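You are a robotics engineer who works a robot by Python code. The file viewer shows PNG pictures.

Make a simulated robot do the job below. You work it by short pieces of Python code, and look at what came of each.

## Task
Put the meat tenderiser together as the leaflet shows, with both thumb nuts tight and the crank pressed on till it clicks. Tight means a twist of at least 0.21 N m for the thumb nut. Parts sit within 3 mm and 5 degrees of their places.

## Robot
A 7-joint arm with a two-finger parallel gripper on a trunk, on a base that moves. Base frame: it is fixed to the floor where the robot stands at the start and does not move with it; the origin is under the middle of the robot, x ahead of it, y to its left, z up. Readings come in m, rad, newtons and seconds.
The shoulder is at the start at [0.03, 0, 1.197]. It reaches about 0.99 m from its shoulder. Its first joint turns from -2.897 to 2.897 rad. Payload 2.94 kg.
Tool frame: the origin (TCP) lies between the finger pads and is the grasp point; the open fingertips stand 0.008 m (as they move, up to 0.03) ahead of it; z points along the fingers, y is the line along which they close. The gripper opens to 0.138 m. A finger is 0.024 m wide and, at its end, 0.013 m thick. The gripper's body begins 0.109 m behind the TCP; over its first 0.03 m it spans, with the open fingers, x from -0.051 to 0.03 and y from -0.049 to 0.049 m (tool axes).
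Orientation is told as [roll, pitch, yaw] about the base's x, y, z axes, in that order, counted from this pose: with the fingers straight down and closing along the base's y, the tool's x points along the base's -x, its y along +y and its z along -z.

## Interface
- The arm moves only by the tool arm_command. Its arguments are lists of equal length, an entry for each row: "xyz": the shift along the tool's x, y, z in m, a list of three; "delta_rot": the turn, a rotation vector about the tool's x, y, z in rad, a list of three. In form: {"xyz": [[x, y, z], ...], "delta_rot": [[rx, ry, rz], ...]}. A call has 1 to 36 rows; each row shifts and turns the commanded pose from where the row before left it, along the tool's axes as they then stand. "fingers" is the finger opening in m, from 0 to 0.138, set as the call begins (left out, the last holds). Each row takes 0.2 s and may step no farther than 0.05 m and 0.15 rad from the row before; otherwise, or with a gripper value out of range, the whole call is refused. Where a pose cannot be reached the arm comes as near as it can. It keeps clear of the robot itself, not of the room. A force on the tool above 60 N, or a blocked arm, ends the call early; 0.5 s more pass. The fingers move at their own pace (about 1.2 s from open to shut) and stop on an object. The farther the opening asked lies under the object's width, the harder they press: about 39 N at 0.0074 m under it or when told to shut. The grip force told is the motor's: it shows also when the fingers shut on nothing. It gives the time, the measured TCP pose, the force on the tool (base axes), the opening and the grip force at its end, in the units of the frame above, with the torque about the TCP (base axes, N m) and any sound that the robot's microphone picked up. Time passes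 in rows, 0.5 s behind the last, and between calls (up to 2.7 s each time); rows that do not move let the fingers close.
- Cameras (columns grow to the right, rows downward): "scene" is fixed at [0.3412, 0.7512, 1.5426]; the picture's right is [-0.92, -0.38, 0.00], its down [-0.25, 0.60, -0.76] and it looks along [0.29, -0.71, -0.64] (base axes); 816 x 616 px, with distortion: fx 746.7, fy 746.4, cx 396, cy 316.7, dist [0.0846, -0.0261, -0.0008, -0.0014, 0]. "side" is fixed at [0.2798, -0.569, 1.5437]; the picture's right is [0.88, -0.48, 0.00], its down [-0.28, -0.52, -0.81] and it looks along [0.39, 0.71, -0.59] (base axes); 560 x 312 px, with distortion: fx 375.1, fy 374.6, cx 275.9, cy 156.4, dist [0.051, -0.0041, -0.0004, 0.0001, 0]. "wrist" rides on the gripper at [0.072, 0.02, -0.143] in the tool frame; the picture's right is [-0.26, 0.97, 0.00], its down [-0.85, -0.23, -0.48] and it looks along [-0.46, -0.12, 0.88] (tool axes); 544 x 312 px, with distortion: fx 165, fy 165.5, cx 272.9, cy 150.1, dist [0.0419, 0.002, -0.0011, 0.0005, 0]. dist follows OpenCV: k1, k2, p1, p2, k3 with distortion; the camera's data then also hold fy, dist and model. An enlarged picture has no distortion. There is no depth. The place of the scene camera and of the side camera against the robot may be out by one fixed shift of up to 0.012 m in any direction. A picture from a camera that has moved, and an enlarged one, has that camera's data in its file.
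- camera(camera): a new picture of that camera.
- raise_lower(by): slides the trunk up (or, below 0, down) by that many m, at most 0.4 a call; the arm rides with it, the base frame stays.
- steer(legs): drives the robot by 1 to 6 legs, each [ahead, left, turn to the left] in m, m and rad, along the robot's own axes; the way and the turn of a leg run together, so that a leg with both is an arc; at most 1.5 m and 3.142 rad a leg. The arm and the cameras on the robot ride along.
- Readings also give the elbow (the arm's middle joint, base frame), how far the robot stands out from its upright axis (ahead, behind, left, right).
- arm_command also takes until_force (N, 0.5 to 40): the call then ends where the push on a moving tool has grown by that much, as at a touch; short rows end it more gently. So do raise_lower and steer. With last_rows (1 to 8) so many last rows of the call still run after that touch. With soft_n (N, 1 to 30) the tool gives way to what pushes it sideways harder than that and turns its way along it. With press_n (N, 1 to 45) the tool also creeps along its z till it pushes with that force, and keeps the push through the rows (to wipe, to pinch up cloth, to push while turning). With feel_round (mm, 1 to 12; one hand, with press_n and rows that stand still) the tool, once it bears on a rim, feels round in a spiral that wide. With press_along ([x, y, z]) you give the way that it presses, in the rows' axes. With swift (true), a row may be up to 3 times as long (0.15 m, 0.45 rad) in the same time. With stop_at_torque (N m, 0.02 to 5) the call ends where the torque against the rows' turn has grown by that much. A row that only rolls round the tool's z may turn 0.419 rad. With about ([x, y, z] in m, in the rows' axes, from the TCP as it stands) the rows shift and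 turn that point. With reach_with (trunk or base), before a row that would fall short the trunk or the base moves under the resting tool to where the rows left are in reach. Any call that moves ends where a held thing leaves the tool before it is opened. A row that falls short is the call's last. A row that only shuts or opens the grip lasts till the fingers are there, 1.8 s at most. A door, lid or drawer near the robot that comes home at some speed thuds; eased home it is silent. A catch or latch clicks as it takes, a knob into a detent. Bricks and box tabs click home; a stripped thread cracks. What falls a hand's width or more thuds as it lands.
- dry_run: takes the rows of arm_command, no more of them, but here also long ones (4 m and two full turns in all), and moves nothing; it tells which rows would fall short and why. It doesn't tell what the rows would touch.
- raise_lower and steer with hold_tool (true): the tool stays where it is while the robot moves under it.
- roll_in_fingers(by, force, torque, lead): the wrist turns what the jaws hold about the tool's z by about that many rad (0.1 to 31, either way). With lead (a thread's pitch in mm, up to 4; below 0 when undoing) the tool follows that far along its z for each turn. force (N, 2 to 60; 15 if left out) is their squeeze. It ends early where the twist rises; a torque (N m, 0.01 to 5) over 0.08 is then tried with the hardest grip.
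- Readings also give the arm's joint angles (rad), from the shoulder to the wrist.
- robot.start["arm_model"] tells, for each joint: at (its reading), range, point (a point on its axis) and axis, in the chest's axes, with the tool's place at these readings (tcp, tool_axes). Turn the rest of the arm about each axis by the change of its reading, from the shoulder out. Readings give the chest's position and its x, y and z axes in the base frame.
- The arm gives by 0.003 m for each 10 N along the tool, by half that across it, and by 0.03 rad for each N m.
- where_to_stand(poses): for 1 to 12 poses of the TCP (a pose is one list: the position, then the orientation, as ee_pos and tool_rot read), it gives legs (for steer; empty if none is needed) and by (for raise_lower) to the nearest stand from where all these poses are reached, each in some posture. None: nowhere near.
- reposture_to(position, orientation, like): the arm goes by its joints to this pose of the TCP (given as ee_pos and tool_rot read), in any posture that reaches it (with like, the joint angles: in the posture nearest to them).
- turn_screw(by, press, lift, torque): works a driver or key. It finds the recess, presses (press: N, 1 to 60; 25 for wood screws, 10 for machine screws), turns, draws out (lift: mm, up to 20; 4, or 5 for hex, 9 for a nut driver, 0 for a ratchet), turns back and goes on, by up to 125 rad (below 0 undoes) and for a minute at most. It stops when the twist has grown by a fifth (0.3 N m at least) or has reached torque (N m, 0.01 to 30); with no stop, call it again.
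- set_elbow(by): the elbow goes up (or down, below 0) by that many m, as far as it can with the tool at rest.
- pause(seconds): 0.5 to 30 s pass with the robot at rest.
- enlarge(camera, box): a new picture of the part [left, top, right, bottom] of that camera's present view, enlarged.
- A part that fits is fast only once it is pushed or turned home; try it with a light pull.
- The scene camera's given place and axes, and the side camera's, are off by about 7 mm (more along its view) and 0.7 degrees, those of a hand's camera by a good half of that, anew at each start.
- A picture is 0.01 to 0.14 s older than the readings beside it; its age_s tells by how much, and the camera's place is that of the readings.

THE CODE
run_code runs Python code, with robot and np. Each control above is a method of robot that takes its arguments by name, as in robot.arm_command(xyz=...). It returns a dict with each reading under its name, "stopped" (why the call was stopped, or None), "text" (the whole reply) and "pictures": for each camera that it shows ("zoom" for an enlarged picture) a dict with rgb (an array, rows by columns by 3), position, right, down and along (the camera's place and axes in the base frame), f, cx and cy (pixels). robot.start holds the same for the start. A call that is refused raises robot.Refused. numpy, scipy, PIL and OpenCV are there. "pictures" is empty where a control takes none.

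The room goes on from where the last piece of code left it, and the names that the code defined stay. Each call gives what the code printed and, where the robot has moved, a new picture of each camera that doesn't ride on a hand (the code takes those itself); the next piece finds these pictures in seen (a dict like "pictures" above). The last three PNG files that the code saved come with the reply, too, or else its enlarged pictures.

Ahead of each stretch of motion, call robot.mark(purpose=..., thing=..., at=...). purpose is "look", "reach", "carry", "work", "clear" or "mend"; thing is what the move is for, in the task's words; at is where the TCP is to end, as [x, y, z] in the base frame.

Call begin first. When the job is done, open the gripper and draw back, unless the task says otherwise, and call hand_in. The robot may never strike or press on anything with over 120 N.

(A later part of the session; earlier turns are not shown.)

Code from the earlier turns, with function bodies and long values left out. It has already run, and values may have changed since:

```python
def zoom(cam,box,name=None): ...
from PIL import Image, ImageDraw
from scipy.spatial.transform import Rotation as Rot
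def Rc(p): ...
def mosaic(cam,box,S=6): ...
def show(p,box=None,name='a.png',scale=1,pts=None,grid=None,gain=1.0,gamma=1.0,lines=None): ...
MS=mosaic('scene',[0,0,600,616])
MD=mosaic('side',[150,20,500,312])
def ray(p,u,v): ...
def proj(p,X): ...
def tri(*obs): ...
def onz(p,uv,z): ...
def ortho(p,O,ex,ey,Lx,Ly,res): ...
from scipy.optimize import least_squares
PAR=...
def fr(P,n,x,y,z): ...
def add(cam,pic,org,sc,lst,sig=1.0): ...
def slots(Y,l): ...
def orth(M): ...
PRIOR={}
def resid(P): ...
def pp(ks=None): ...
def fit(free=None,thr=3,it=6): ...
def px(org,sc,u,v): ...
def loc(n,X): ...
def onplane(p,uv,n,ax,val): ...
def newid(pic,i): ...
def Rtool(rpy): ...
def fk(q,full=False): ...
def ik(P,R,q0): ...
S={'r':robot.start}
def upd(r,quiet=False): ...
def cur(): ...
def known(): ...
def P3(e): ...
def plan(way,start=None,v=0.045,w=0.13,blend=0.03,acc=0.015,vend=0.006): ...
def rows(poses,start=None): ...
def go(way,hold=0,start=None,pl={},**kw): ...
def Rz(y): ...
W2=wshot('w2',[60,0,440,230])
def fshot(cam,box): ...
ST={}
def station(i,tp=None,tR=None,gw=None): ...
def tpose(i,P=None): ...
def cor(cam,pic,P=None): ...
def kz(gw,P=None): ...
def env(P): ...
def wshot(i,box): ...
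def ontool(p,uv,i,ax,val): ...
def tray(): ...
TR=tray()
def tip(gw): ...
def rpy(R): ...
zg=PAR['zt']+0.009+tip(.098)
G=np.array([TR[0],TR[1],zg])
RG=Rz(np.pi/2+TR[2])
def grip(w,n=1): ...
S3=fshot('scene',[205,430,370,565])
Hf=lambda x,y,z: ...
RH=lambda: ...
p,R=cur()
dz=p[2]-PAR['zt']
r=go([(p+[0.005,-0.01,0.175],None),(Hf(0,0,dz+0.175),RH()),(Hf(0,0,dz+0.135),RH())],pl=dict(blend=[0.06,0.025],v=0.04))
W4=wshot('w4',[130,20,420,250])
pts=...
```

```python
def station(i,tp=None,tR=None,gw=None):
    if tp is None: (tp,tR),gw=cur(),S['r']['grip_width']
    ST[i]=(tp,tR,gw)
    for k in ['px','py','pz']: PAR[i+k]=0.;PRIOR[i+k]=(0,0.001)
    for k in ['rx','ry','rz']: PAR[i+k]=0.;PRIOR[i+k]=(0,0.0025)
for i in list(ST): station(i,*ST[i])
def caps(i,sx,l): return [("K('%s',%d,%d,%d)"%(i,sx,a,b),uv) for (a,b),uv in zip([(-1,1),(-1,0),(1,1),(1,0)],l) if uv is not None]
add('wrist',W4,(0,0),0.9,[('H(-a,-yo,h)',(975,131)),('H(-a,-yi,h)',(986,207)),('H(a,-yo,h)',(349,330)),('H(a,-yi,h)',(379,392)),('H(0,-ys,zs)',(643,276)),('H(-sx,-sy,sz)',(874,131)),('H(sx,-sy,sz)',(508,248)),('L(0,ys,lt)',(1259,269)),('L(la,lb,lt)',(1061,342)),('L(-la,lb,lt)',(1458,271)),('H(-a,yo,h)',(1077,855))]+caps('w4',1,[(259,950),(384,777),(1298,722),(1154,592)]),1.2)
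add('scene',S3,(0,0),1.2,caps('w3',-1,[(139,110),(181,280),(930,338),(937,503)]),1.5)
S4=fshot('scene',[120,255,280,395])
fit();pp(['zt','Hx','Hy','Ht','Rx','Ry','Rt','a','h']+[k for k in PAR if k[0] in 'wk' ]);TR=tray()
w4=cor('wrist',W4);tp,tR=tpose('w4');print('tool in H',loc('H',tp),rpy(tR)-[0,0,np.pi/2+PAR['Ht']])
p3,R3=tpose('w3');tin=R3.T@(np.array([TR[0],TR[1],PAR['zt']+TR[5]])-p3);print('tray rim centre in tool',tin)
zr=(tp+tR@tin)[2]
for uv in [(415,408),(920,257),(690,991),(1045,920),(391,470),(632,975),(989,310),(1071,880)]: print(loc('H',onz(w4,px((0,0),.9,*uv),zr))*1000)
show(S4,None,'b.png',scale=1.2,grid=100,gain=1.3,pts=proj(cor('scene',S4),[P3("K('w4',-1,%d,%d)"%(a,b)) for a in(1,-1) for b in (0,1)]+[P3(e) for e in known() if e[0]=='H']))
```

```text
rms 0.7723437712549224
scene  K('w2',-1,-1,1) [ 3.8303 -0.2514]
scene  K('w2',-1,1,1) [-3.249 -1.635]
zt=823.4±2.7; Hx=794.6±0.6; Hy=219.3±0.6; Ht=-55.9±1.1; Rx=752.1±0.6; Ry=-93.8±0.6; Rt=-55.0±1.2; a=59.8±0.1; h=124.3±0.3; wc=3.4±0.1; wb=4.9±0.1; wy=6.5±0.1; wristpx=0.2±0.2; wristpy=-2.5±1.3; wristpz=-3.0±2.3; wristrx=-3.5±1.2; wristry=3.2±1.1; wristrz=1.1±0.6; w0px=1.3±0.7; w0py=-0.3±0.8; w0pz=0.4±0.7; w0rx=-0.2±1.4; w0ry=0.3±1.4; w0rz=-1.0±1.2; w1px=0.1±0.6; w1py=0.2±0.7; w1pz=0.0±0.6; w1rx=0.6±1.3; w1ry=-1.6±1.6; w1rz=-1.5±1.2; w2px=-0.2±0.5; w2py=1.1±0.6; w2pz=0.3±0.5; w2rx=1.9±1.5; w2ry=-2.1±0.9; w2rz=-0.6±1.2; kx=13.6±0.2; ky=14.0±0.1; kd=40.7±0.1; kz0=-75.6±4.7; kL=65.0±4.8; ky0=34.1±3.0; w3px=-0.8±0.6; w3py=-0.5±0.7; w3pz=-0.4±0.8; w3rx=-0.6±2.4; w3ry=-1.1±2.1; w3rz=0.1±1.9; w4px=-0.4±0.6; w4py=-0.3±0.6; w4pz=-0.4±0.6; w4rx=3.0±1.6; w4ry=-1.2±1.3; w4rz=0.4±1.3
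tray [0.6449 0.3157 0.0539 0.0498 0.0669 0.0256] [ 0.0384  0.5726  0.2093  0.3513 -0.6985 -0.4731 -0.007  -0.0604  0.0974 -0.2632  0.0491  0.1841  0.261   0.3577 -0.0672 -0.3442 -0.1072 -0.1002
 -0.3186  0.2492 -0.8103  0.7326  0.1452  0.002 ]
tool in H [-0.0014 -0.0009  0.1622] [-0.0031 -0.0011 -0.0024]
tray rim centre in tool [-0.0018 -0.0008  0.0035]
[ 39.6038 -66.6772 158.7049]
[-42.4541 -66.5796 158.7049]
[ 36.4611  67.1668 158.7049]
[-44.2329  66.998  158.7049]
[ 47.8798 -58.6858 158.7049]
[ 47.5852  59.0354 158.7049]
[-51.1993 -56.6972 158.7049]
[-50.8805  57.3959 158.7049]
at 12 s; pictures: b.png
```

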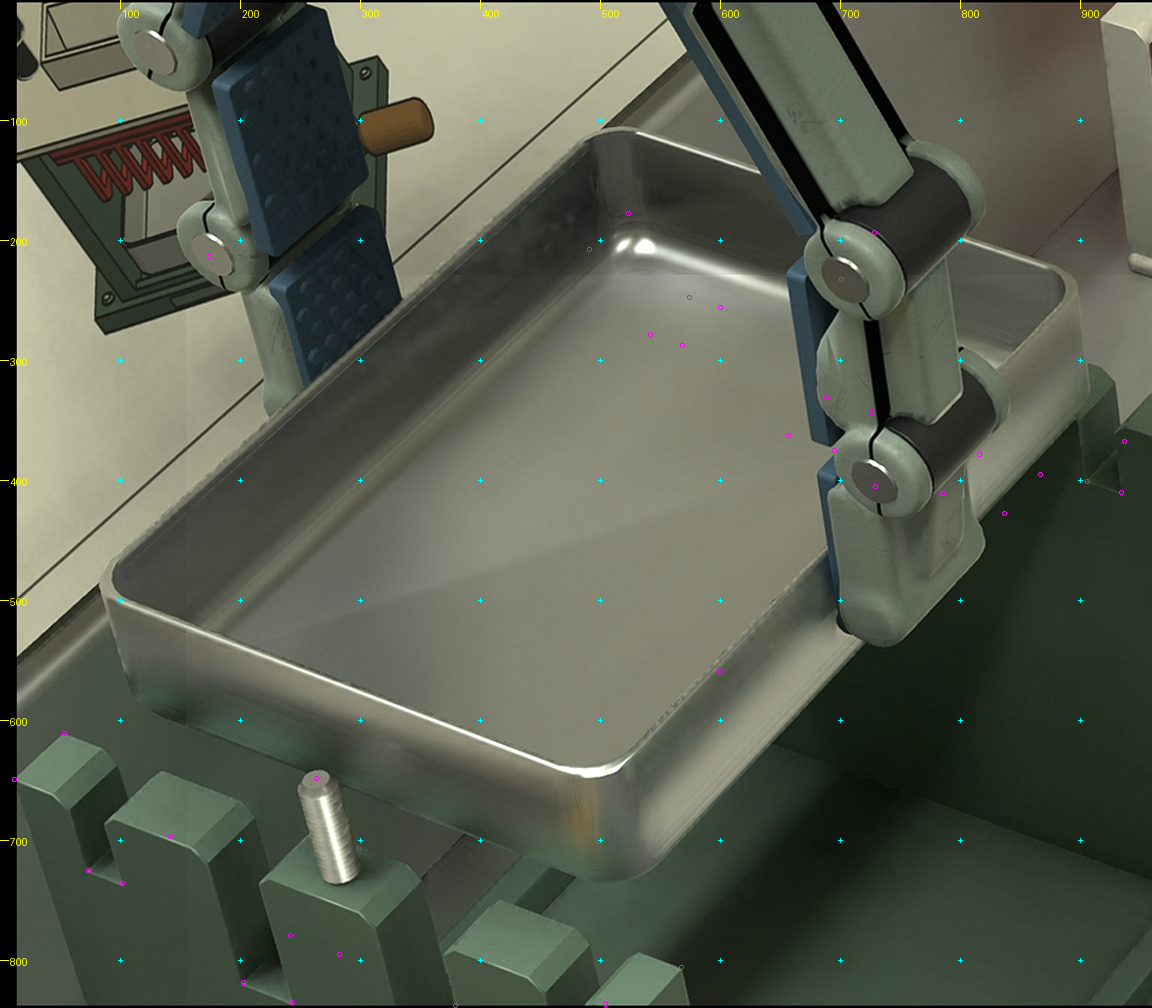

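```python
add('scene',S4,(0,0),1.2,caps('w4',-1,[(154,52),(213,255),(845,280),(875,481)]),1.5)
def Hv(x,y,z): return Hf(x,y,z)-Hf(0,0,0)
st=tpose('w4')
r=go([(st[0]+Hv(.0016,-.0002,-0.110),None)],start=st,pl=dict(v=0.022,acc=0.008,vend=0.005))
def touch(d,F,step=0.003,**kw):
    p,R=cur();d=np.array(d,float);n=int(np.ceil(np.linalg.norm(d)/step))
    r=upd(robot.arm_command(xyz=[(R.T@d/n).tolist()]*n,delta_rot=[[0,0,0]]*n,until_force=F,**kw))
    print('  moved',(cur()[0]-p)*1000,'H',loc('H',cur()[0])*1000,'stopped',r['stopped']);return r
if not r['stopped'] and np.linalg.norm(r['wrist_force'])<4: r=touch([0,0,-0.015],4,step=0.0025)
```

```text
t: 13.6 | ee_pos: [0.7937, 0.2172, 0.8778] | tool_rot: [-0.002, 0.002, 1.512] | wrist_force: [0.0, 0.2, -2.5] | wrist_torque: [0.01, -0.01, -0.01] | grip_width: 0.1 | finger_force: 22.9 | joint angles: [-0.347, 0.96, -0.323, 1.47, 0.379, 0.773, -1.632] | joints allow a turn about the tool's z of: [5.061, -2.269] | chest position: [0.1983, 0.1399, 1.1972]
  rows 8 err mm [-1.0939 -1.0346  2.1654] stopped None
t: 15.0 | ee_pos: [0.7949, 0.2178, 0.8641] | tool_rot: [0.001, -0.001, 1.515] | wrist_force: [0.1, -0.5, 2.4] | wrist_torque: [0.04, 0.22, 0.04] | grip_width: 0.1 | finger_force: 22.4 | joint angles: [-0.337, 0.988, -0.312, 1.454, 0.382, 0.763, -1.635] | joints allow a turn about the tool's z of: [5.061, -2.269] | chest position: [0.1979, 0.1398, 1.1973]
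  moved [  1.2   0.6 -13.7] H [ 0.3675 -1.5062 40.6795] stopped None
at 15 s; pictures: scene, side
```

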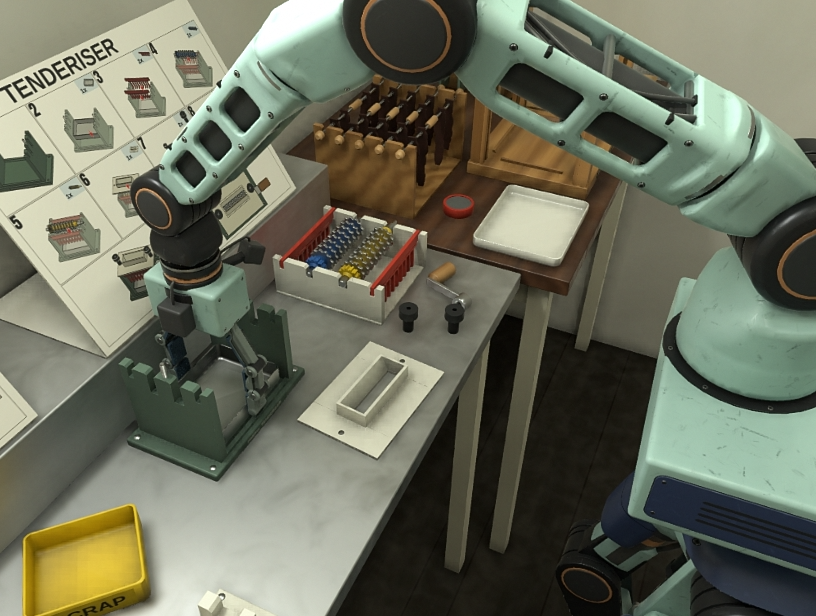

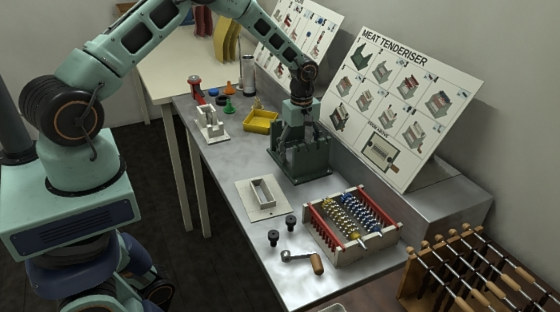

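```python
def go(way,hold=0,pre=0,start=None,pl={},**kw):
    X,D=rows(plan(way,start=start,**pl),start)
    z=[[0,0,0]];X=z*pre+X+z*hold;D=z*pre+D+z*hold
    r=upd(robot.arm_command(xyz=X,delta_rot=D,**kw))
    print('  rows',len(X),'err mm',(cur()[0]-np.array(way[-1][0]))*1000,'stopped',r['stopped'])
    return r
print('rack in H',loc('H',fr(PAR,'R',0,0,0)),'comb',loc('H',fr(PAR,'CB',0,0,0)),tip(.016),tip(.004),tip(.04))
p,R=cur()
robot.mark(purpose='clear',thing='tray',at=(p+[0,0,.04]).tolist())
r=go([(p+[0,0,.04],None)],pre=1,fingers=0.110,pl=dict(vend=0.015))
CBg=fr(PAR,'CB',0,0,PAR['ctop']-0.013+tip(.005))
robot.mark(purpose='reach',thing='rear comb',at=CBg.tolist())
RCB=Rz(np.pi/2+PAR['CBt'])
r=go([(Hf(0,0,.215),None),(CBg+[-0.004,0.01,0.105],RCB),(CBg+[-0.002,0,0.04],RCB)],fingers=0.016,pl=dict(blend=[0.04,0.06]))
W5=wshot('w5',[170,0,400,215]);S5=fshot('scene',[250,130,386,290])
pts=proj(cor('wrist',W5),[P3(e) for e in known() if e[0] in 'RC']+[P3("K('w5',1,%d,%d)"%(a,b)) for a in(1,-1) for b in (0,1)])
show(W5,None,'a.png',scale=1,grid=100,gain=1.3,pts=pts)
show(S5,None,'b.png',scale=1.2,grid=100,gain=1.3,pts=proj(cor('scene',S5),[P3("K('w5',-1,%d,%d)"%(a,b)) for a in(1,-1) for b in (0,1)]))
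```

```text
rack in H [-0.0249 -0.315   0.    ] comb [ 0.0497 -0.315   0.    ] 0.024923125618252696 0.023493322524698407 0.026049280138227666
t: 16.5 | ee_pos: [0.7945, 0.2174, 0.9028] | tool_rot: [0.001, -0.001, 1.515] | wrist_force: [-0.3, 0.3, -0.6] | wrist_torque: [0.04, -0.01, -0.03] | grip_width: 0.1103 | finger_force: 0.0 | joint angles: [-0.347, 0.911, -0.325, 1.475, 0.354, 0.815, -1.616] | joints allow a turn about the tool's z of: [5.061, -2.269] | chest position: [0.1981, 0.1399, 1.1972]
  rows 4 err mm [-0.4 -0.4 -1.3] stopped None
t: 19.8 | ee_pos: [0.8241, -0.0975, 0.9404] | tool_rot: [-0.003, 0.003, 1.512] | wrist_force: [0.0, -0.2, 0.0] | wrist_torque: [0.0, 0.02, 0.0] | grip_width: 0.0162 | finger_force: 0.1 | joint angles: [0.188, 1.037, -0.384, 1.101, 0.377, 1.065, -2.091] | joints allow a turn about the tool's z of: [5.411, -1.396] | chest position: [0.198, 0.1398, 1.1967]
  rows 14 err mm [-0.5648  0.4705  1.7102] stopped None
at 20 s; pictures: scene, side, a.png, b.png
```

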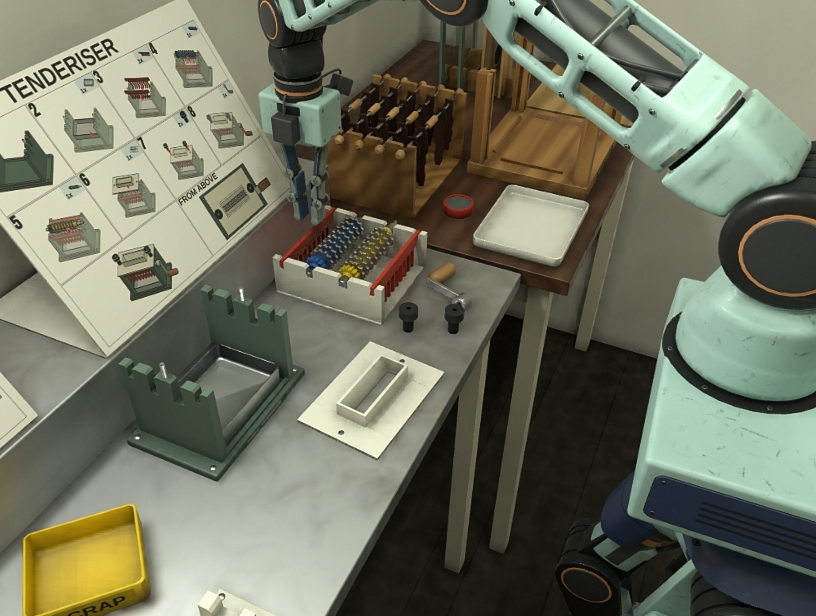

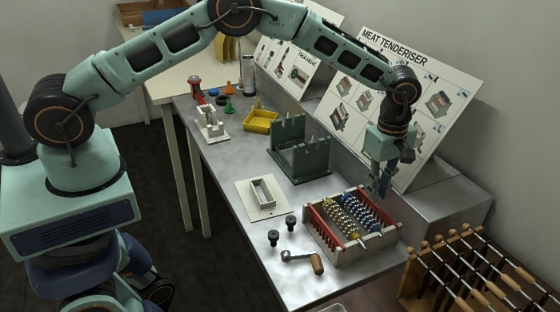

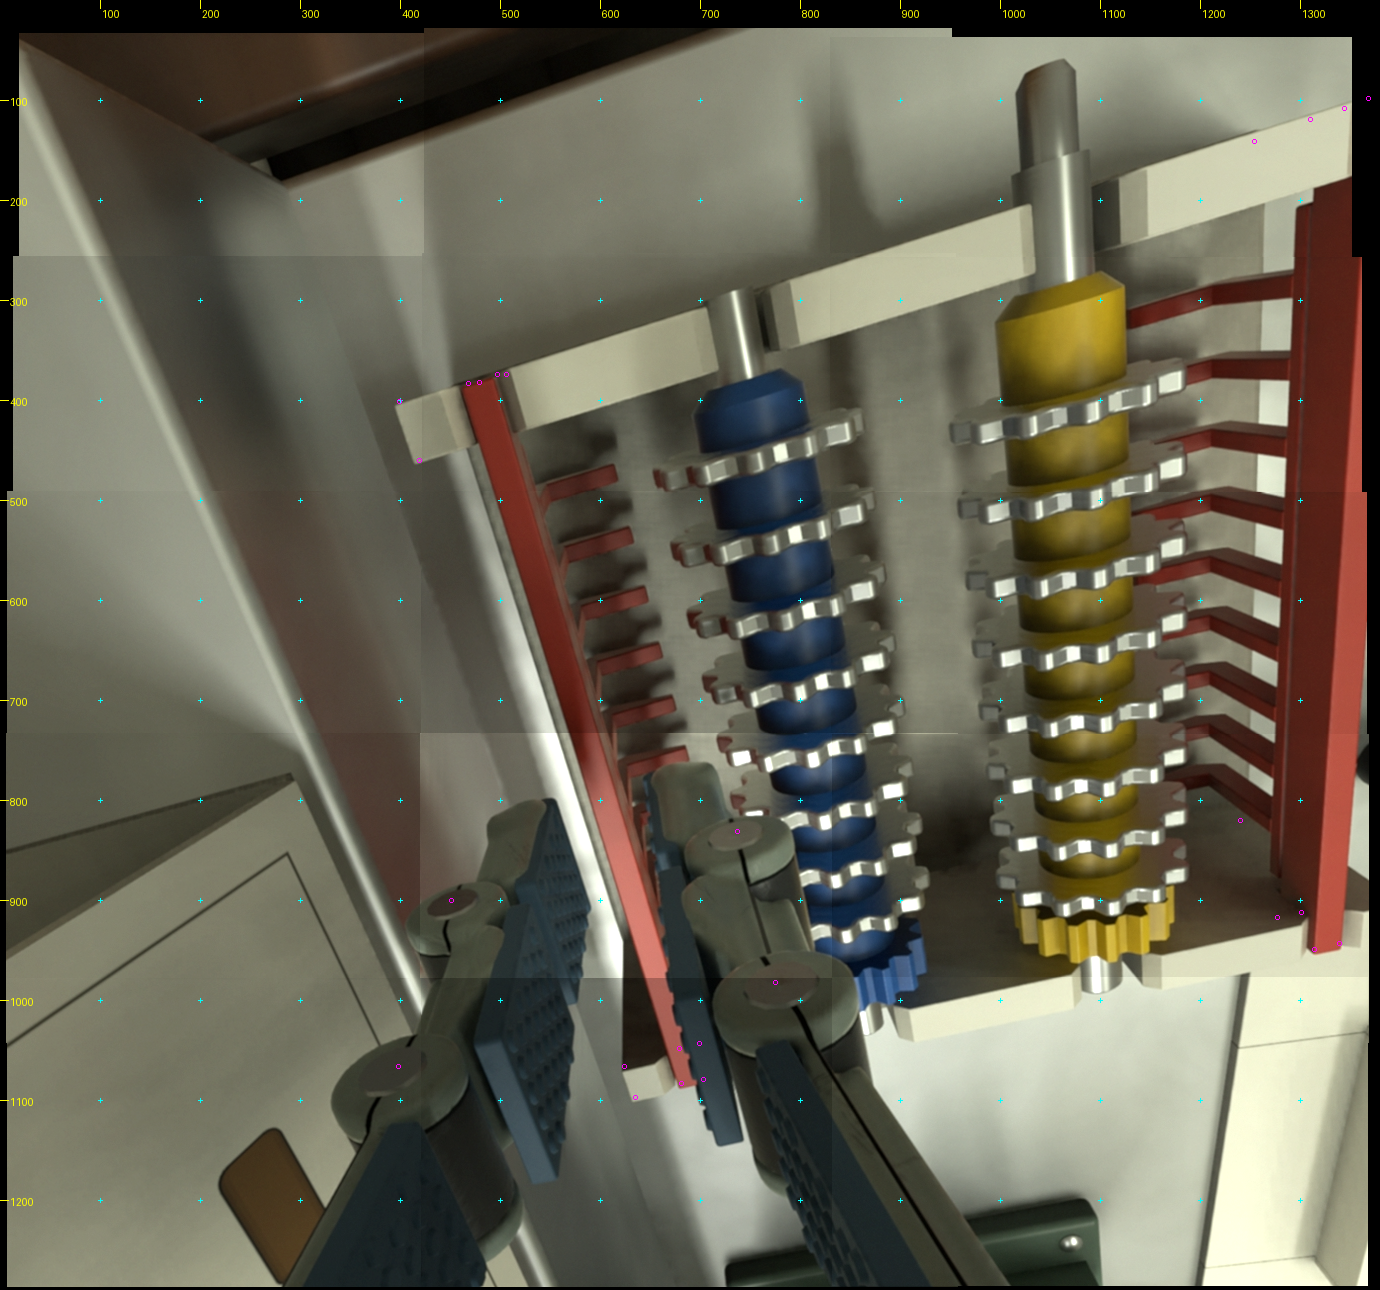

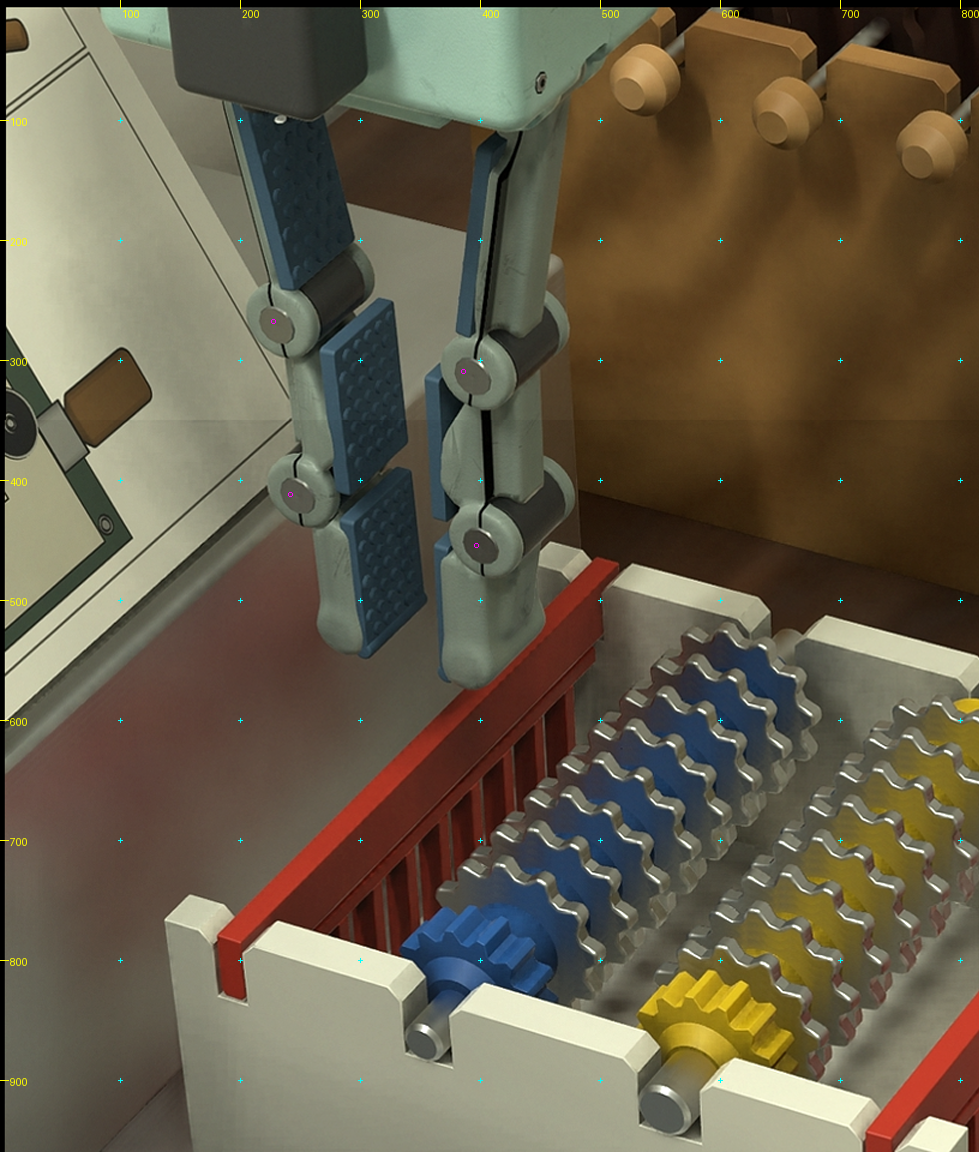

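```python
add('wrist',W5,(0,0),1,[('R(ra,-ryo,rh)',(395,406)),('R(ra,-ryi,rh)',(416,464)),('CB(cw,-cl,ctop)',(464,387)),('CB(-cw,-cl,ctop)',(493,378)),('R(ra,ryi,rh)',(622,1070)),('R(ra,ryo,rh)',(633,1102)),('CB(cw,cl,ctop)',(681,1088)),('CF(cw,cl,ctop)',(1313,953)),('CF(-cw,cl,ctop)',(1340,948)),('H(-sx,-sy,sz)',(1072,1243))],1.0)
add('wrist',W5,(0,0),1,caps('w5',1,[(391,1069),(452,903),(781,982),(735,832)]),1.5)
add('scene',S5,(0,0),1.2,caps('w5',-1,[(277,327),(298,496),(472,376),(481,546)]),1.5)
PAR['kym']=0.0
_env=env
def env(P):
    E=_env(P)
    def K(i,sx,sy,mid):
        gw=ST[i][2];return E['T'](i,sx*P['kx'],sy*(gw/2+P['ky']+mid*P['kym']),kz(gw,P)-mid*P['kd'])
    E['K']=K;return E
fit();pp(['zt','Hx','Hy','Ht','Rx','Ry','Rt','CBx','CBy','CBt','a','h']+[k for k in PAR if k[0]=='k' or k[:2] in('w5','wr')])
w5=cor('wrist',W5)
print('comb centres in R',loc('R',fr(PAR,'CB',0,0,0))*1000,loc('R',fr(PAR,'CF',0,0,0))*1000)
print('blue',[(onplane(w5,uv,'R',2,.0535)*1000).round(1)[:2] for uv in [(730,293),(742,380),(655,478),(862,418),(690,622),(884,568),(868,1028)]])
print('yellow',[(onplane(w5,uv,'R',2,.055)*1000).round(1)[:2] for uv in [(1046,65),(1016,100),(1077,85),(1011,176),(1089,150),(1058,284),(950,433),(1188,367),(1099,984)]])
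def oview(c,n,z,x0,x1,y0,y1,res=.00015,gain=1.3):
    O=fr(PAR,n,x1,y1,z);ex=fr(PAR,n,x1,y1-1,z)-O;ey=fr(PAR,n,x1-1,y1,z)-O
    im=np.clip(ortho(c,O,ex,ey,y1-y0,x1-x0,res)*gain,0,255).astype(np.uint8);I=Image.fromarray(im);d=ImageDraw.Draw(I)
    for y in np.arange(np.ceil(y0*100),y1*100+.01):
        u=(y1-y/100)/res;d.text((u,0),'%d'%(y*10),fill=(255,255,0))
        for x in np.arange(np.ceil(x0*100),x1*100+.01):
            v=(x1-x/100)/res;d.line([u-3,v,u+3,v],fill=(0,255,255));d.line([u,v-3,u,v+3],fill=(0,255,255));d.text((0,v),'%d'%(x*10),fill=(255,255,0))
    return I
oview(w5,'R',.0545,-.09,.09,-.11,.09).save('a.png')
T5=mosaic('scene',[175,320,311,445]);show(T5,None,'b.png',gain=1.5)
print(tip(.005),tip(.04),tip(.138))
```

```text
rms 0.6181852316252809
zt=823.7±2.7; Hx=794.9±0.5; Hy=219.6±0.5; Ht=-55.8±1.0; Rx=752.4±0.5; Ry=-93.7±0.5; Rt=-55.1±1.1; CBx=827.0±0.5; CBy=-97.9±0.5; CBt=-57.0±1.3; a=59.8±0.1; h=124.4±0.2; wristpx=0.6±0.2; wristpy=-2.8±1.3; wristpz=-3.1±2.3; wristrx=-0.5±1.1; wristry=4.4±0.9; wristrz=0.6±0.6; kx=13.4±0.1; ky=13.8±0.1; kd=40.1±0.1; kz0=-74.9±2.8; kL=63.8±0.8; ky0=34.5±0.4; w5px=-0.4±0.5; w5py=-0.6±0.5; w5pz=-0.8±0.5; w5rx=-0.4±1.8; w5ry=0.3±1.5; w5rz=0.7±1.2; kym=1.0±0.1
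comb centres in R [74.7078 -0.0506  0.    ] [-74.9639   0.0641   0.    ]
blue [array([ 28.1, -82.2]), array([ 28.9, -68.2]), array([ 48.5, -56.3]), array([  8.5, -56. ]), array([ 48.4, -27.8]), array([  8.4, -27.9]), array([28.5, 83.2])]
yellow [array([-27.8, -99.3]), array([-22.7, -96.1]), array([-32.5, -95.4]), array([-21.1, -86. ]), array([-33.9, -86.1]), array([-27.7, -68.1]), array([ -6.7, -49.3]), array([-49.6, -48.7]), array([-27.9,  83.7])]
0.022969055915516456 0.025617203752667635 0.0034899577654635486
at 20 s; pictures: a.png, b.png
```

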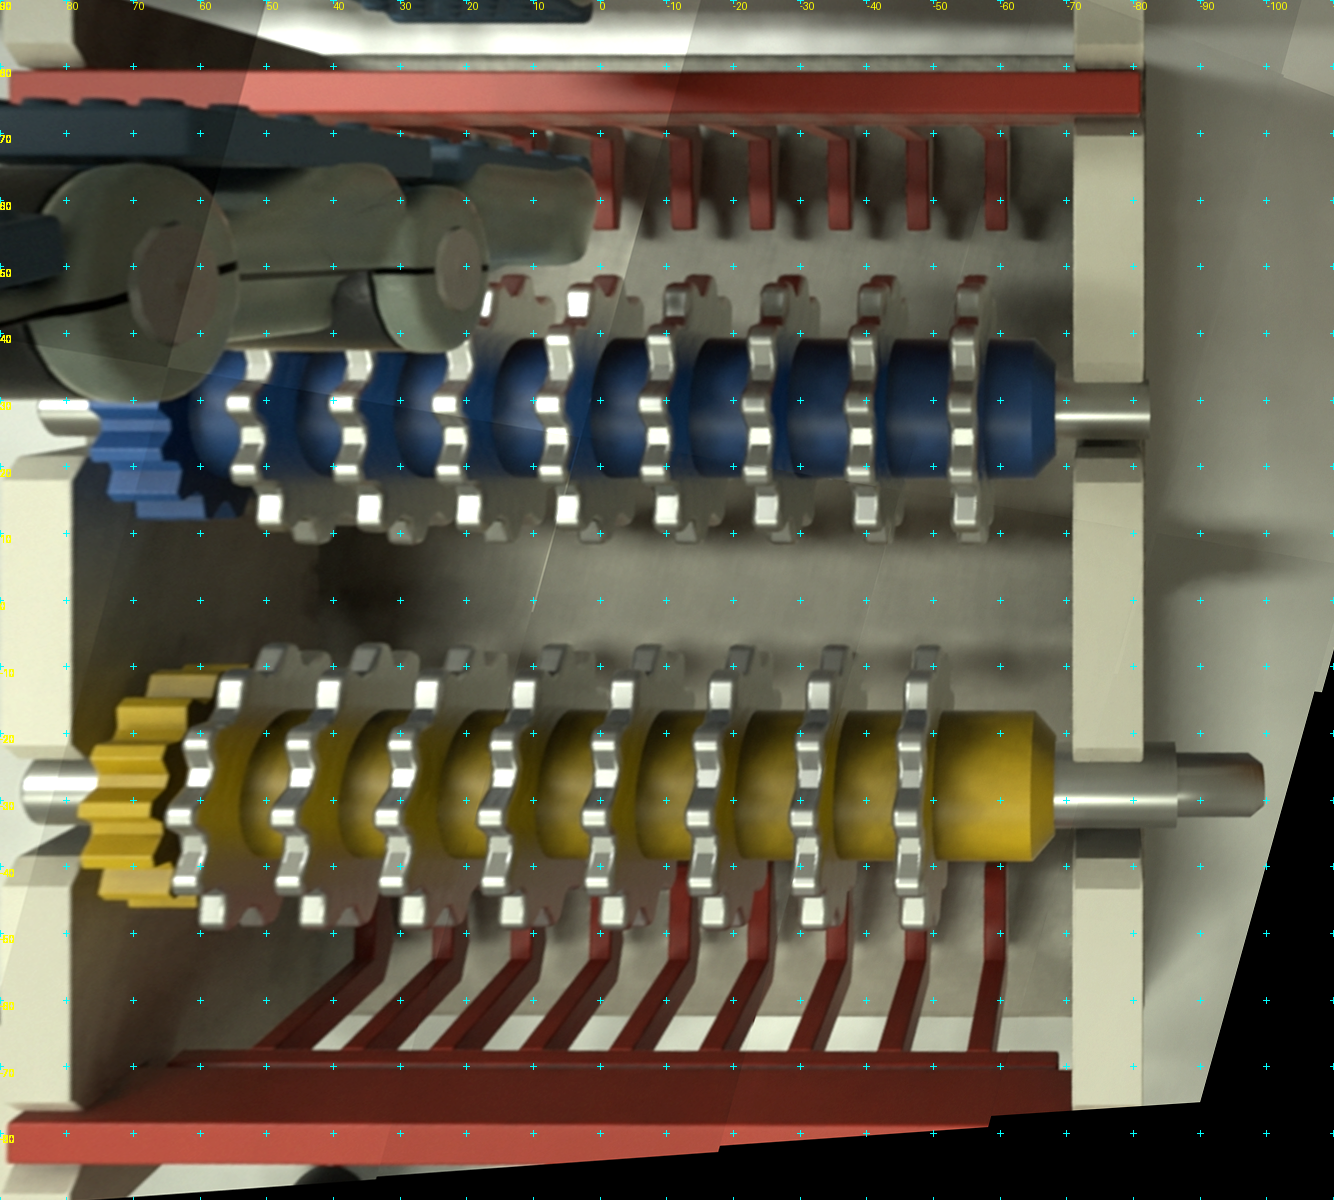

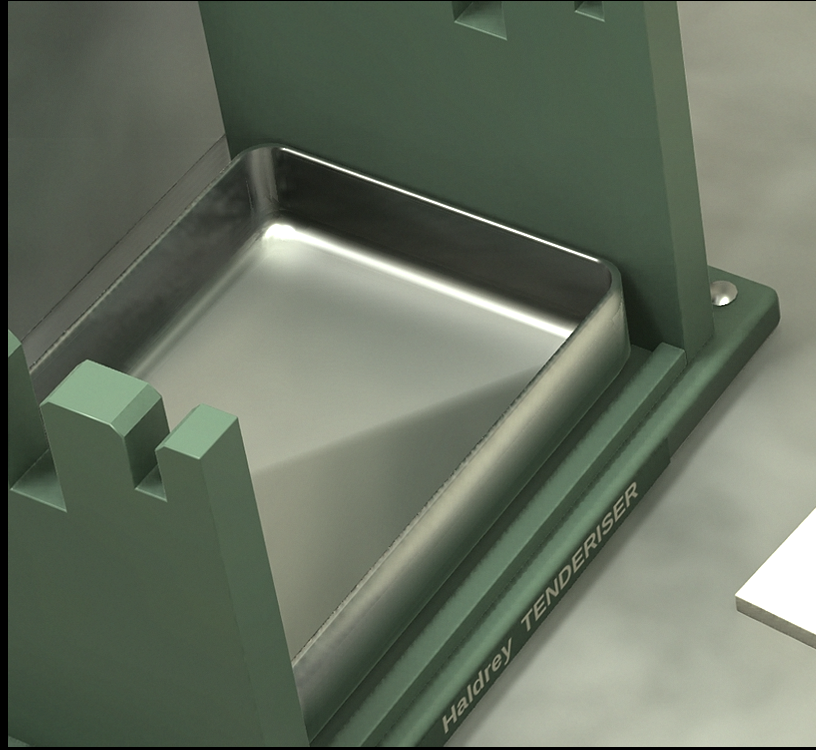

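```python
c=cor('scene',T5)
for uv in [(290,147),(600,259),(228,162),(30,368),(621,290),(296,660)]: print((onplane(c,uv,'H',2,PAR['hb']+TR[5])*1000).round(1))
st=tpose('w5');print(loc('CB',st[0])*1000,rpy(st[1])-[0,0,np.pi/2+PAR['CBt']])
CBg=fr(PAR,'CB',0,0,PAR['ctop']-0.014+tip(.005))
RCB=Rz(np.pi/2+PAR['CBt'])
robot.mark(purpose='reach',thing='rear comb',at=CBg.tolist())
r=go([(CBg,None)],start=st,pl=dict(v=0.015,acc=0.006,vend=0.003))
print(loc('CB',cur()[0])*1000)
```

```text
[ 40.7 -67.8  37.7]
[-41.4 -67.3  37.7]
[ 50.2 -57.7  37.7]
[49.8 13.5 37.7]
[-50.7 -61.1  37.7]
[-48.7  56.2  37.7]
[ -3.2981  -0.3492 115.8886] [-0.0027  0.0034 -0.0011]
t: 21.3 | ee_pos: [0.8272, -0.0968, 0.896] | tool_rot: [-0.003, 0.003, 1.512] | wrist_force: [1.0, 0.4, 0.4] | wrist_torque: [0.01, 0.02, -0.02] | grip_width: 0.0162 | finger_force: 0.0 | joint angles: [0.201, 1.115, -0.36, 1.075, 0.382, 1.009, -2.086] | joints allow a turn about the tool's z of: [5.411, -1.396] | chest position: [0.1981, 0.1399, 1.1967]
  rows 6 err mm [ 0.1737  1.0975 -1.3963] stopped None
[ 0.1109  1.1056 72.2591]
at 21 s; pictures: scene, side
```

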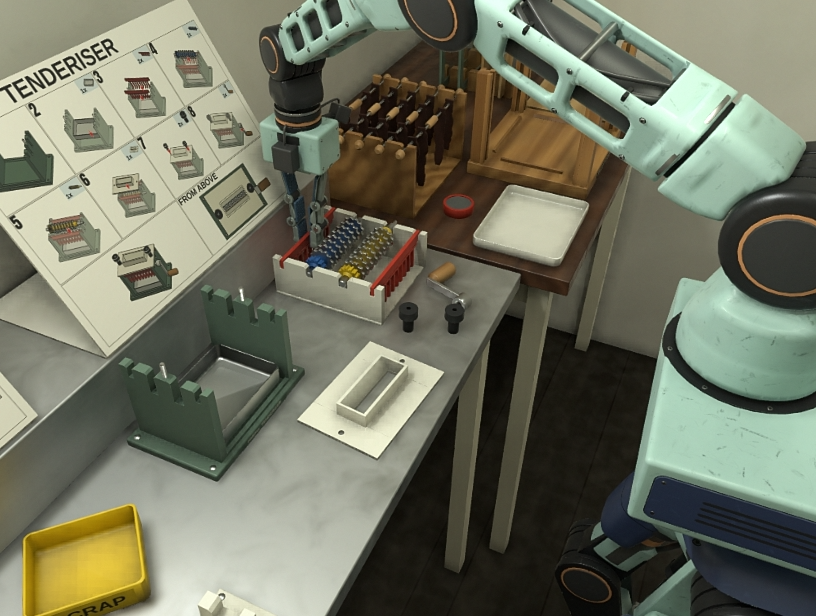

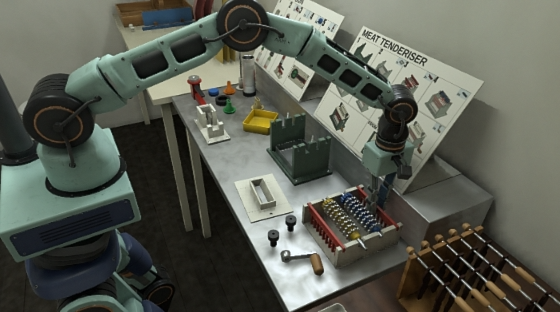

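```python
r=grip(0.0)
p,R=cur();dzc=p[2]-PAR['zt']-PAR['cbot'];print('tcp over bar bottom',dzc)
robot.mark(purpose='carry',thing='rear comb',at=Hf(PAR['xc'],0,PAR['zc']+dzc).tolist())
if 0.001<r['grip_width']<0.008:
    r=go([(p+[0,0,0.145],None),(Hf(PAR['xc'],0.0005,p[2]-PAR['zt']+0.145),RH()),(Hf(PAR['xc'],0.0005,0.140+dzc),RH())],pl=dict(blend=[0.05,0.022],v=0.04))
    W6=wshot('w6',[190,0,370,230]);S6=fshot('scene',[105,240,241,400])
    pts=proj(cor('wrist',W6),[P3(e) for e in known() if e[0] in 'H']+[P3("K('w6',1,%d,%d)"%(a,b)) for a in(1,-1) for b in (0,1)])
    show(W6,None,'a.png',scale=1.1,grid=100,gain=1.5,pts=pts)
    show(S6,None,'b.png',scale=1.4,grid=100,gain=1.3,pts=proj(cor('scene',S6),[P3("K('w6',-1,%d,%d)"%(a,b)) for a in(1,-1) for b in (0,1)]))
```

```text
t: 22.1 | ee_pos: [0.8269, -0.0968, 0.896] | tool_rot: [-0.003, 0.003, 1.513] | wrist_force: [-0.1, 0.1, -0.3] | mean force: [-0.05, 0.08, -0.09] | wrist_torque: [-0.03, 0.02, 0.06] | grip_width: 0.0063 | finger_force: 37.9 | joint angles: [0.201, 1.115, -0.36, 1.075, 0.382, 1.009, -2.087] | joints allow a turn about the tool's z of: [5.411, -1.396] | chest position: [0.198, 0.1399, 1.1967]
tcp over bar bottom 0.022340761073667517
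t: 25.5 | ee_pos: [0.8418, 0.2187, 0.9851] | tool_rot: [0.001, -0.005, 1.515] | wrist_force: [0.1, -0.6, -0.1] | wrist_torque: [0.01, -0.03, 0.02] | grip_width: 0.0063 | finger_force: 38.2 | joint angles: [-0.337, 0.904, -0.386, 1.218, 0.346, 1.082, -1.588] | joints allow a turn about the tool's z of: [4.887, -1.92] | chest position: [0.1982, 0.14, 1.1976]
  rows 15 err mm [ 0.8375  1.2146 -0.9817] stopped None
at 26 s; pictures: scene, side, a.png, b.png
```

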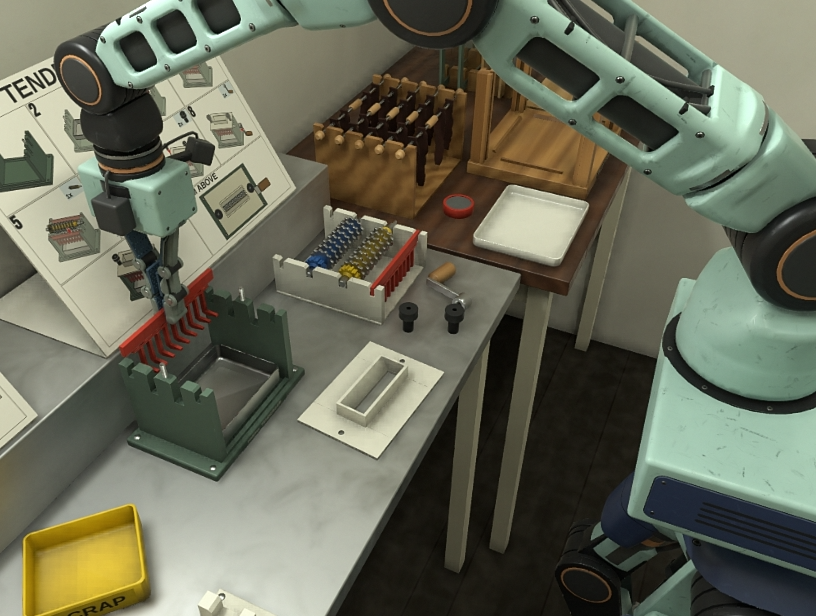

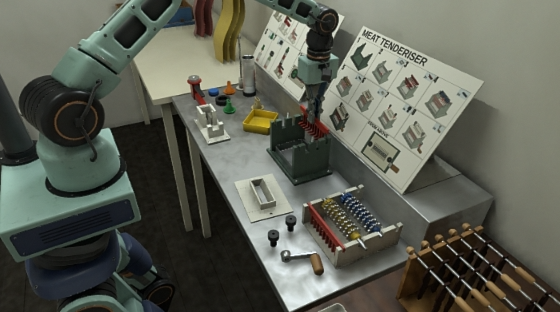

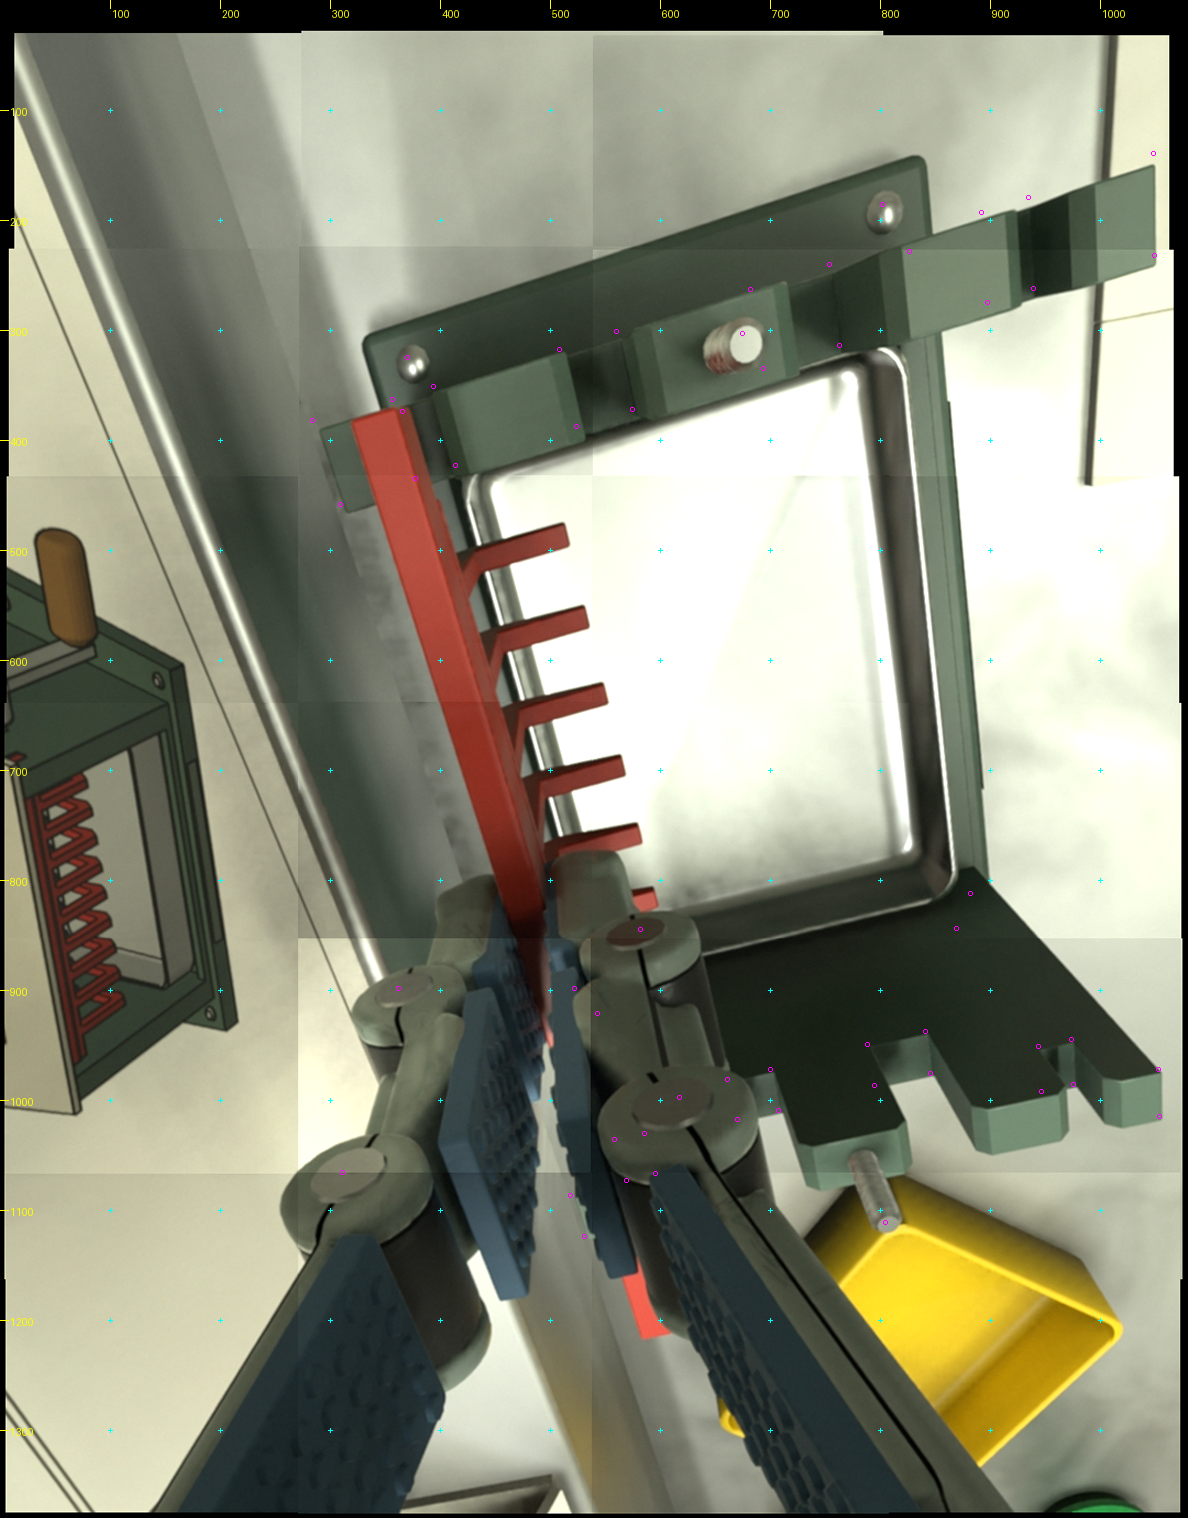

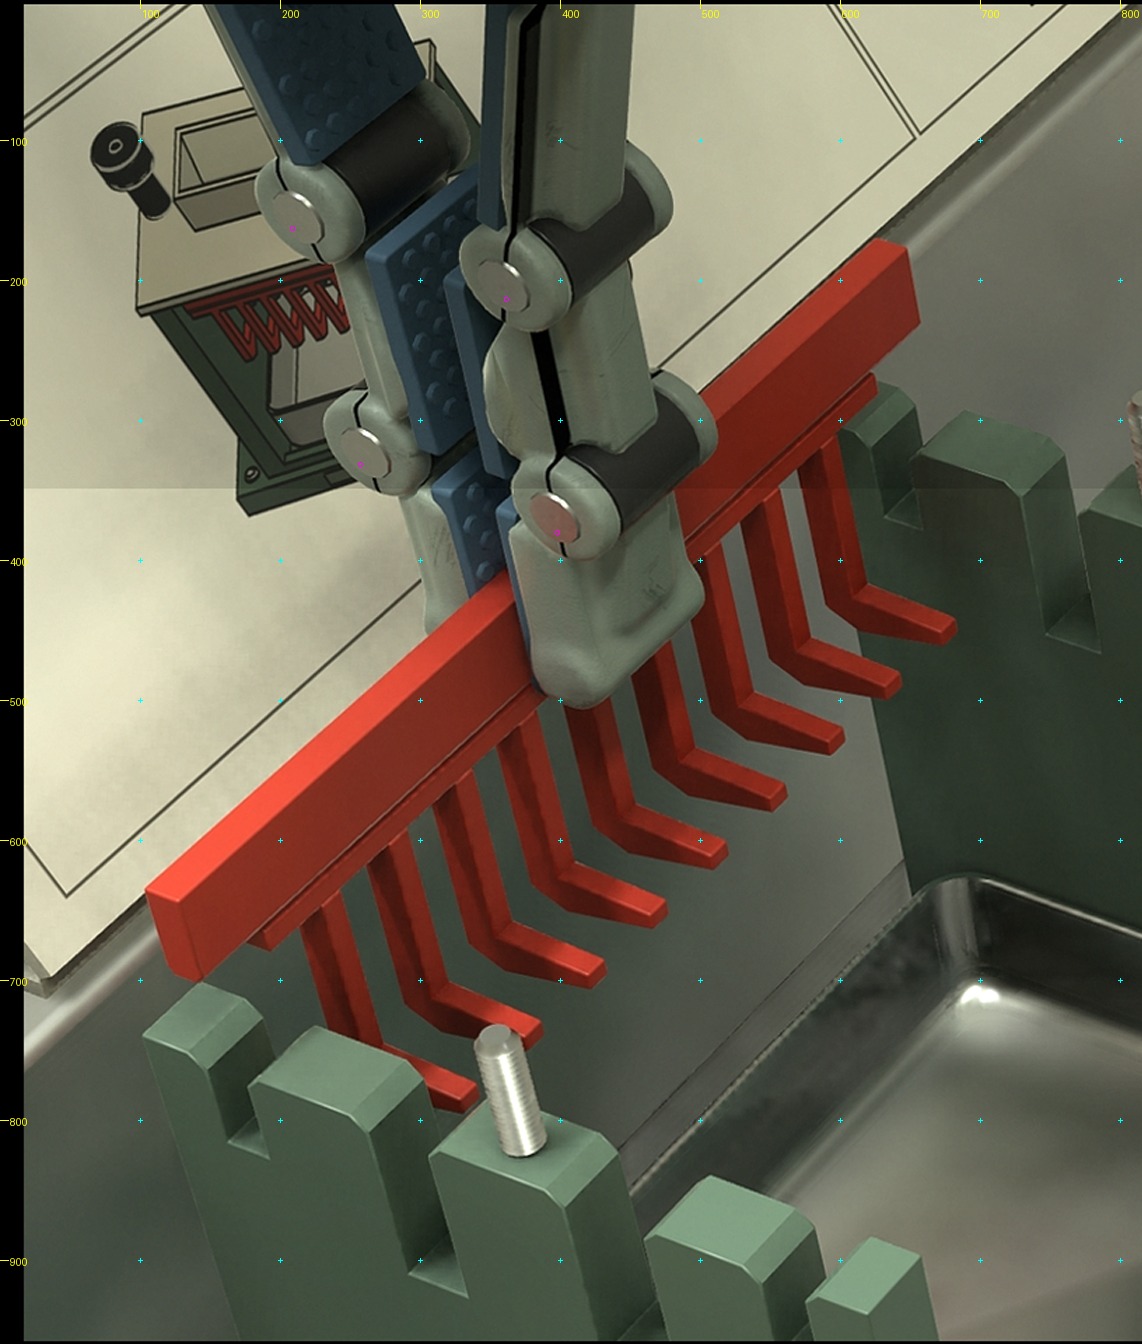

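```python
add('wrist',W6,(0,0),1.1,[('H(-a,-yo,h)',(1154,165)),('H(-a,-yi,h)',(1155,266)),('H(a,-yo,h)',(319,429)),('H(a,-yi,h)',(347,513)),('H(0,-ys,zs)',(745,344)),('H(0,ys,zs)',(888,1224)),('H(-a,yi,h)',(1160,1073)),('H(-a,yo,h)',(1161,1119)),('H(-sx,-sy,sz)',(884,213)),('H(sx,-sy,sz)',(413,363))],1.0)
add('wrist',W6,(0,0),1.1,caps('w6',1,[(349,1175),(404,990),(673,1099),(636,932)]),3)
add('scene',S6,(0,0),1.4,caps('w6',-1,[(300,217),(366,452),(503,286),(555,519)]),2.5)
fit();pp(['zt','Hx','Hy','Ht']+[k for k in PAR if k[0]=='k' or k[:2] in('w6','wr')])
def fitbody(views,x0,free=range(6),n='H'):
    x0=np.array(x0,float);free=list(free)
    def f(y):
        x=x0.copy();x[free]=y;R=Rot.from_rotvec(x[3:]).as_matrix();out=[]
        for c,org,sc,L in views:
            for q,uv in L: out+=list(proj(c,fr(PAR,n,*(x[:3]+R@np.array(q))))[0]-px(org,sc,*uv))
        return np.array(out)
    s=least_squares(f,x0[free],x_scale=1e-3);x0[free]=s.x;print('body',x0*1000,'res',s.fun.round(1));return x0
cw,cl,chh=PAR['cw'],PAR['cl'],PAR['ctop']-PAR['cbot']
w6=cor('wrist',W6);s6=cor('scene',S6)
B=fitbody([(w6,(0,0),1.1,[((cw,-cl,chh),(351,421)),((-cw,-cl,chh),(398,407)),((cw,cl,chh),(642,1339))]),
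 (s6,(0,0),1.4,[((cw,cl,chh),(145,888)),((-cw,cl,chh),(181,903)),((cw,cl,0),(167,968)),((-cw,cl,0),(200,982)),((cw,-cl,chh),(878,238)),((-cw,-cl,chh),(906,249)),((-cw,-cl,0),(920,322))])],[.046,0,.14,0,0,0])
for uv in [(877,390),(272,950)]: print(onplane(s6,px((0,0),1.4,*uv),'H',0,B[0]-cw)*1000)
st=tpose('w6');print(loc('H',st[0])*1000,rpy(st[1])-[0,0,np.pi/2+PAR['Ht']])
```

```text
rms 0.6334393079295566
zt=824.0±2.7; Hx=794.7±0.4; Hy=219.7±0.4; Ht=-55.6±1.0; wristpx=0.5±0.1; wristpy=-2.7±1.3; wristpz=-3.2±2.3; wristrx=-0.8±1.0; wristry=4.5±0.8; wristrz=0.7±0.6; kx=13.4±0.1; ky=13.6±0.1; kd=40.1±0.1; kz0=-75.1±2.7; kL=63.6±0.7; ky0=34.5±0.3; kym=1.0±0.1; w6px=0.1±0.5; w6py=-1.2±0.5; w6pz=0.7±0.4; w6rx=-1.1±1.3; w6ry=-1.2±1.3; w6rz=-0.6±1.1
body [ 47.8845   0.6471 140.2133   4.4597 -49.352   -1.7779] res [ 1.5 -0.4 -2.7  0.2  1.1  0.3  0.6  0.6 -1.5 -0.2 -0.2  0.4 -0.4  0.3  0.4 -1.1  2.1 -1.1 -0.3  1.8]
[ 45.1413 -68.0667 135.3593]
[ 45.1413  68.282  135.5816]
[ 47.2244   0.4777 161.8394] [-0.0003 -0.004  -0.0008]
at 26 s; pictures: none, as the robot has not moved
```

```python
def steps(ds,rots=None,**kw):
    p,R=cur();X=[];D=[];Rr=R
    for i,d in enumerate(ds):
        X.append((Rr.T@np.array(d,float)).tolist())
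        w=np.zeros(3) if rots is None or i>=len(rots) else np.array(rots[i],float)
        D.append((Rr.T@w).tolist());Rr=Rot.from_rotvec(w).as_matrix()@Rr
    r=upd(robot.arm_command(xyz=X,delta_rot=D,**kw))
    print('  moved',(cur()[0]-p)*1000,'H',loc('H',cur()[0])*1000,'stopped',r['stopped']);return r
r=steps([Hv(-.001,-.0003,-.003),Hv(-.0007,-.0001,-.004)]+[Hv(0,0,-.004)]*5+[Hv(0,0,-.002)]*3,until_force=6)
```

```text
t: 28.0 | ee_pos: [0.8411, 0.2168, 0.9553] | tool_rot: [-0.003, 0.003, 1.514] | wrist_force: [0.8, -0.2, 2.0] | wrist_torque: [-0.17, -0.01, 0.07] | grip_width: 0.0063 | finger_force: 37.8 | joint angles: [-0.332, 0.942, -0.37, 1.239, 0.349, 1.019, -1.592] | joints allow a turn about the tool's z of: [4.887, -2.094] | chest position: [0.198, 0.14, 1.1977]
  moved [ -0.7  -1.9 -29.8] H [ 46.4795  -0.2754 131.3207] stopped None
at 28 s; pictures: scene, side
```

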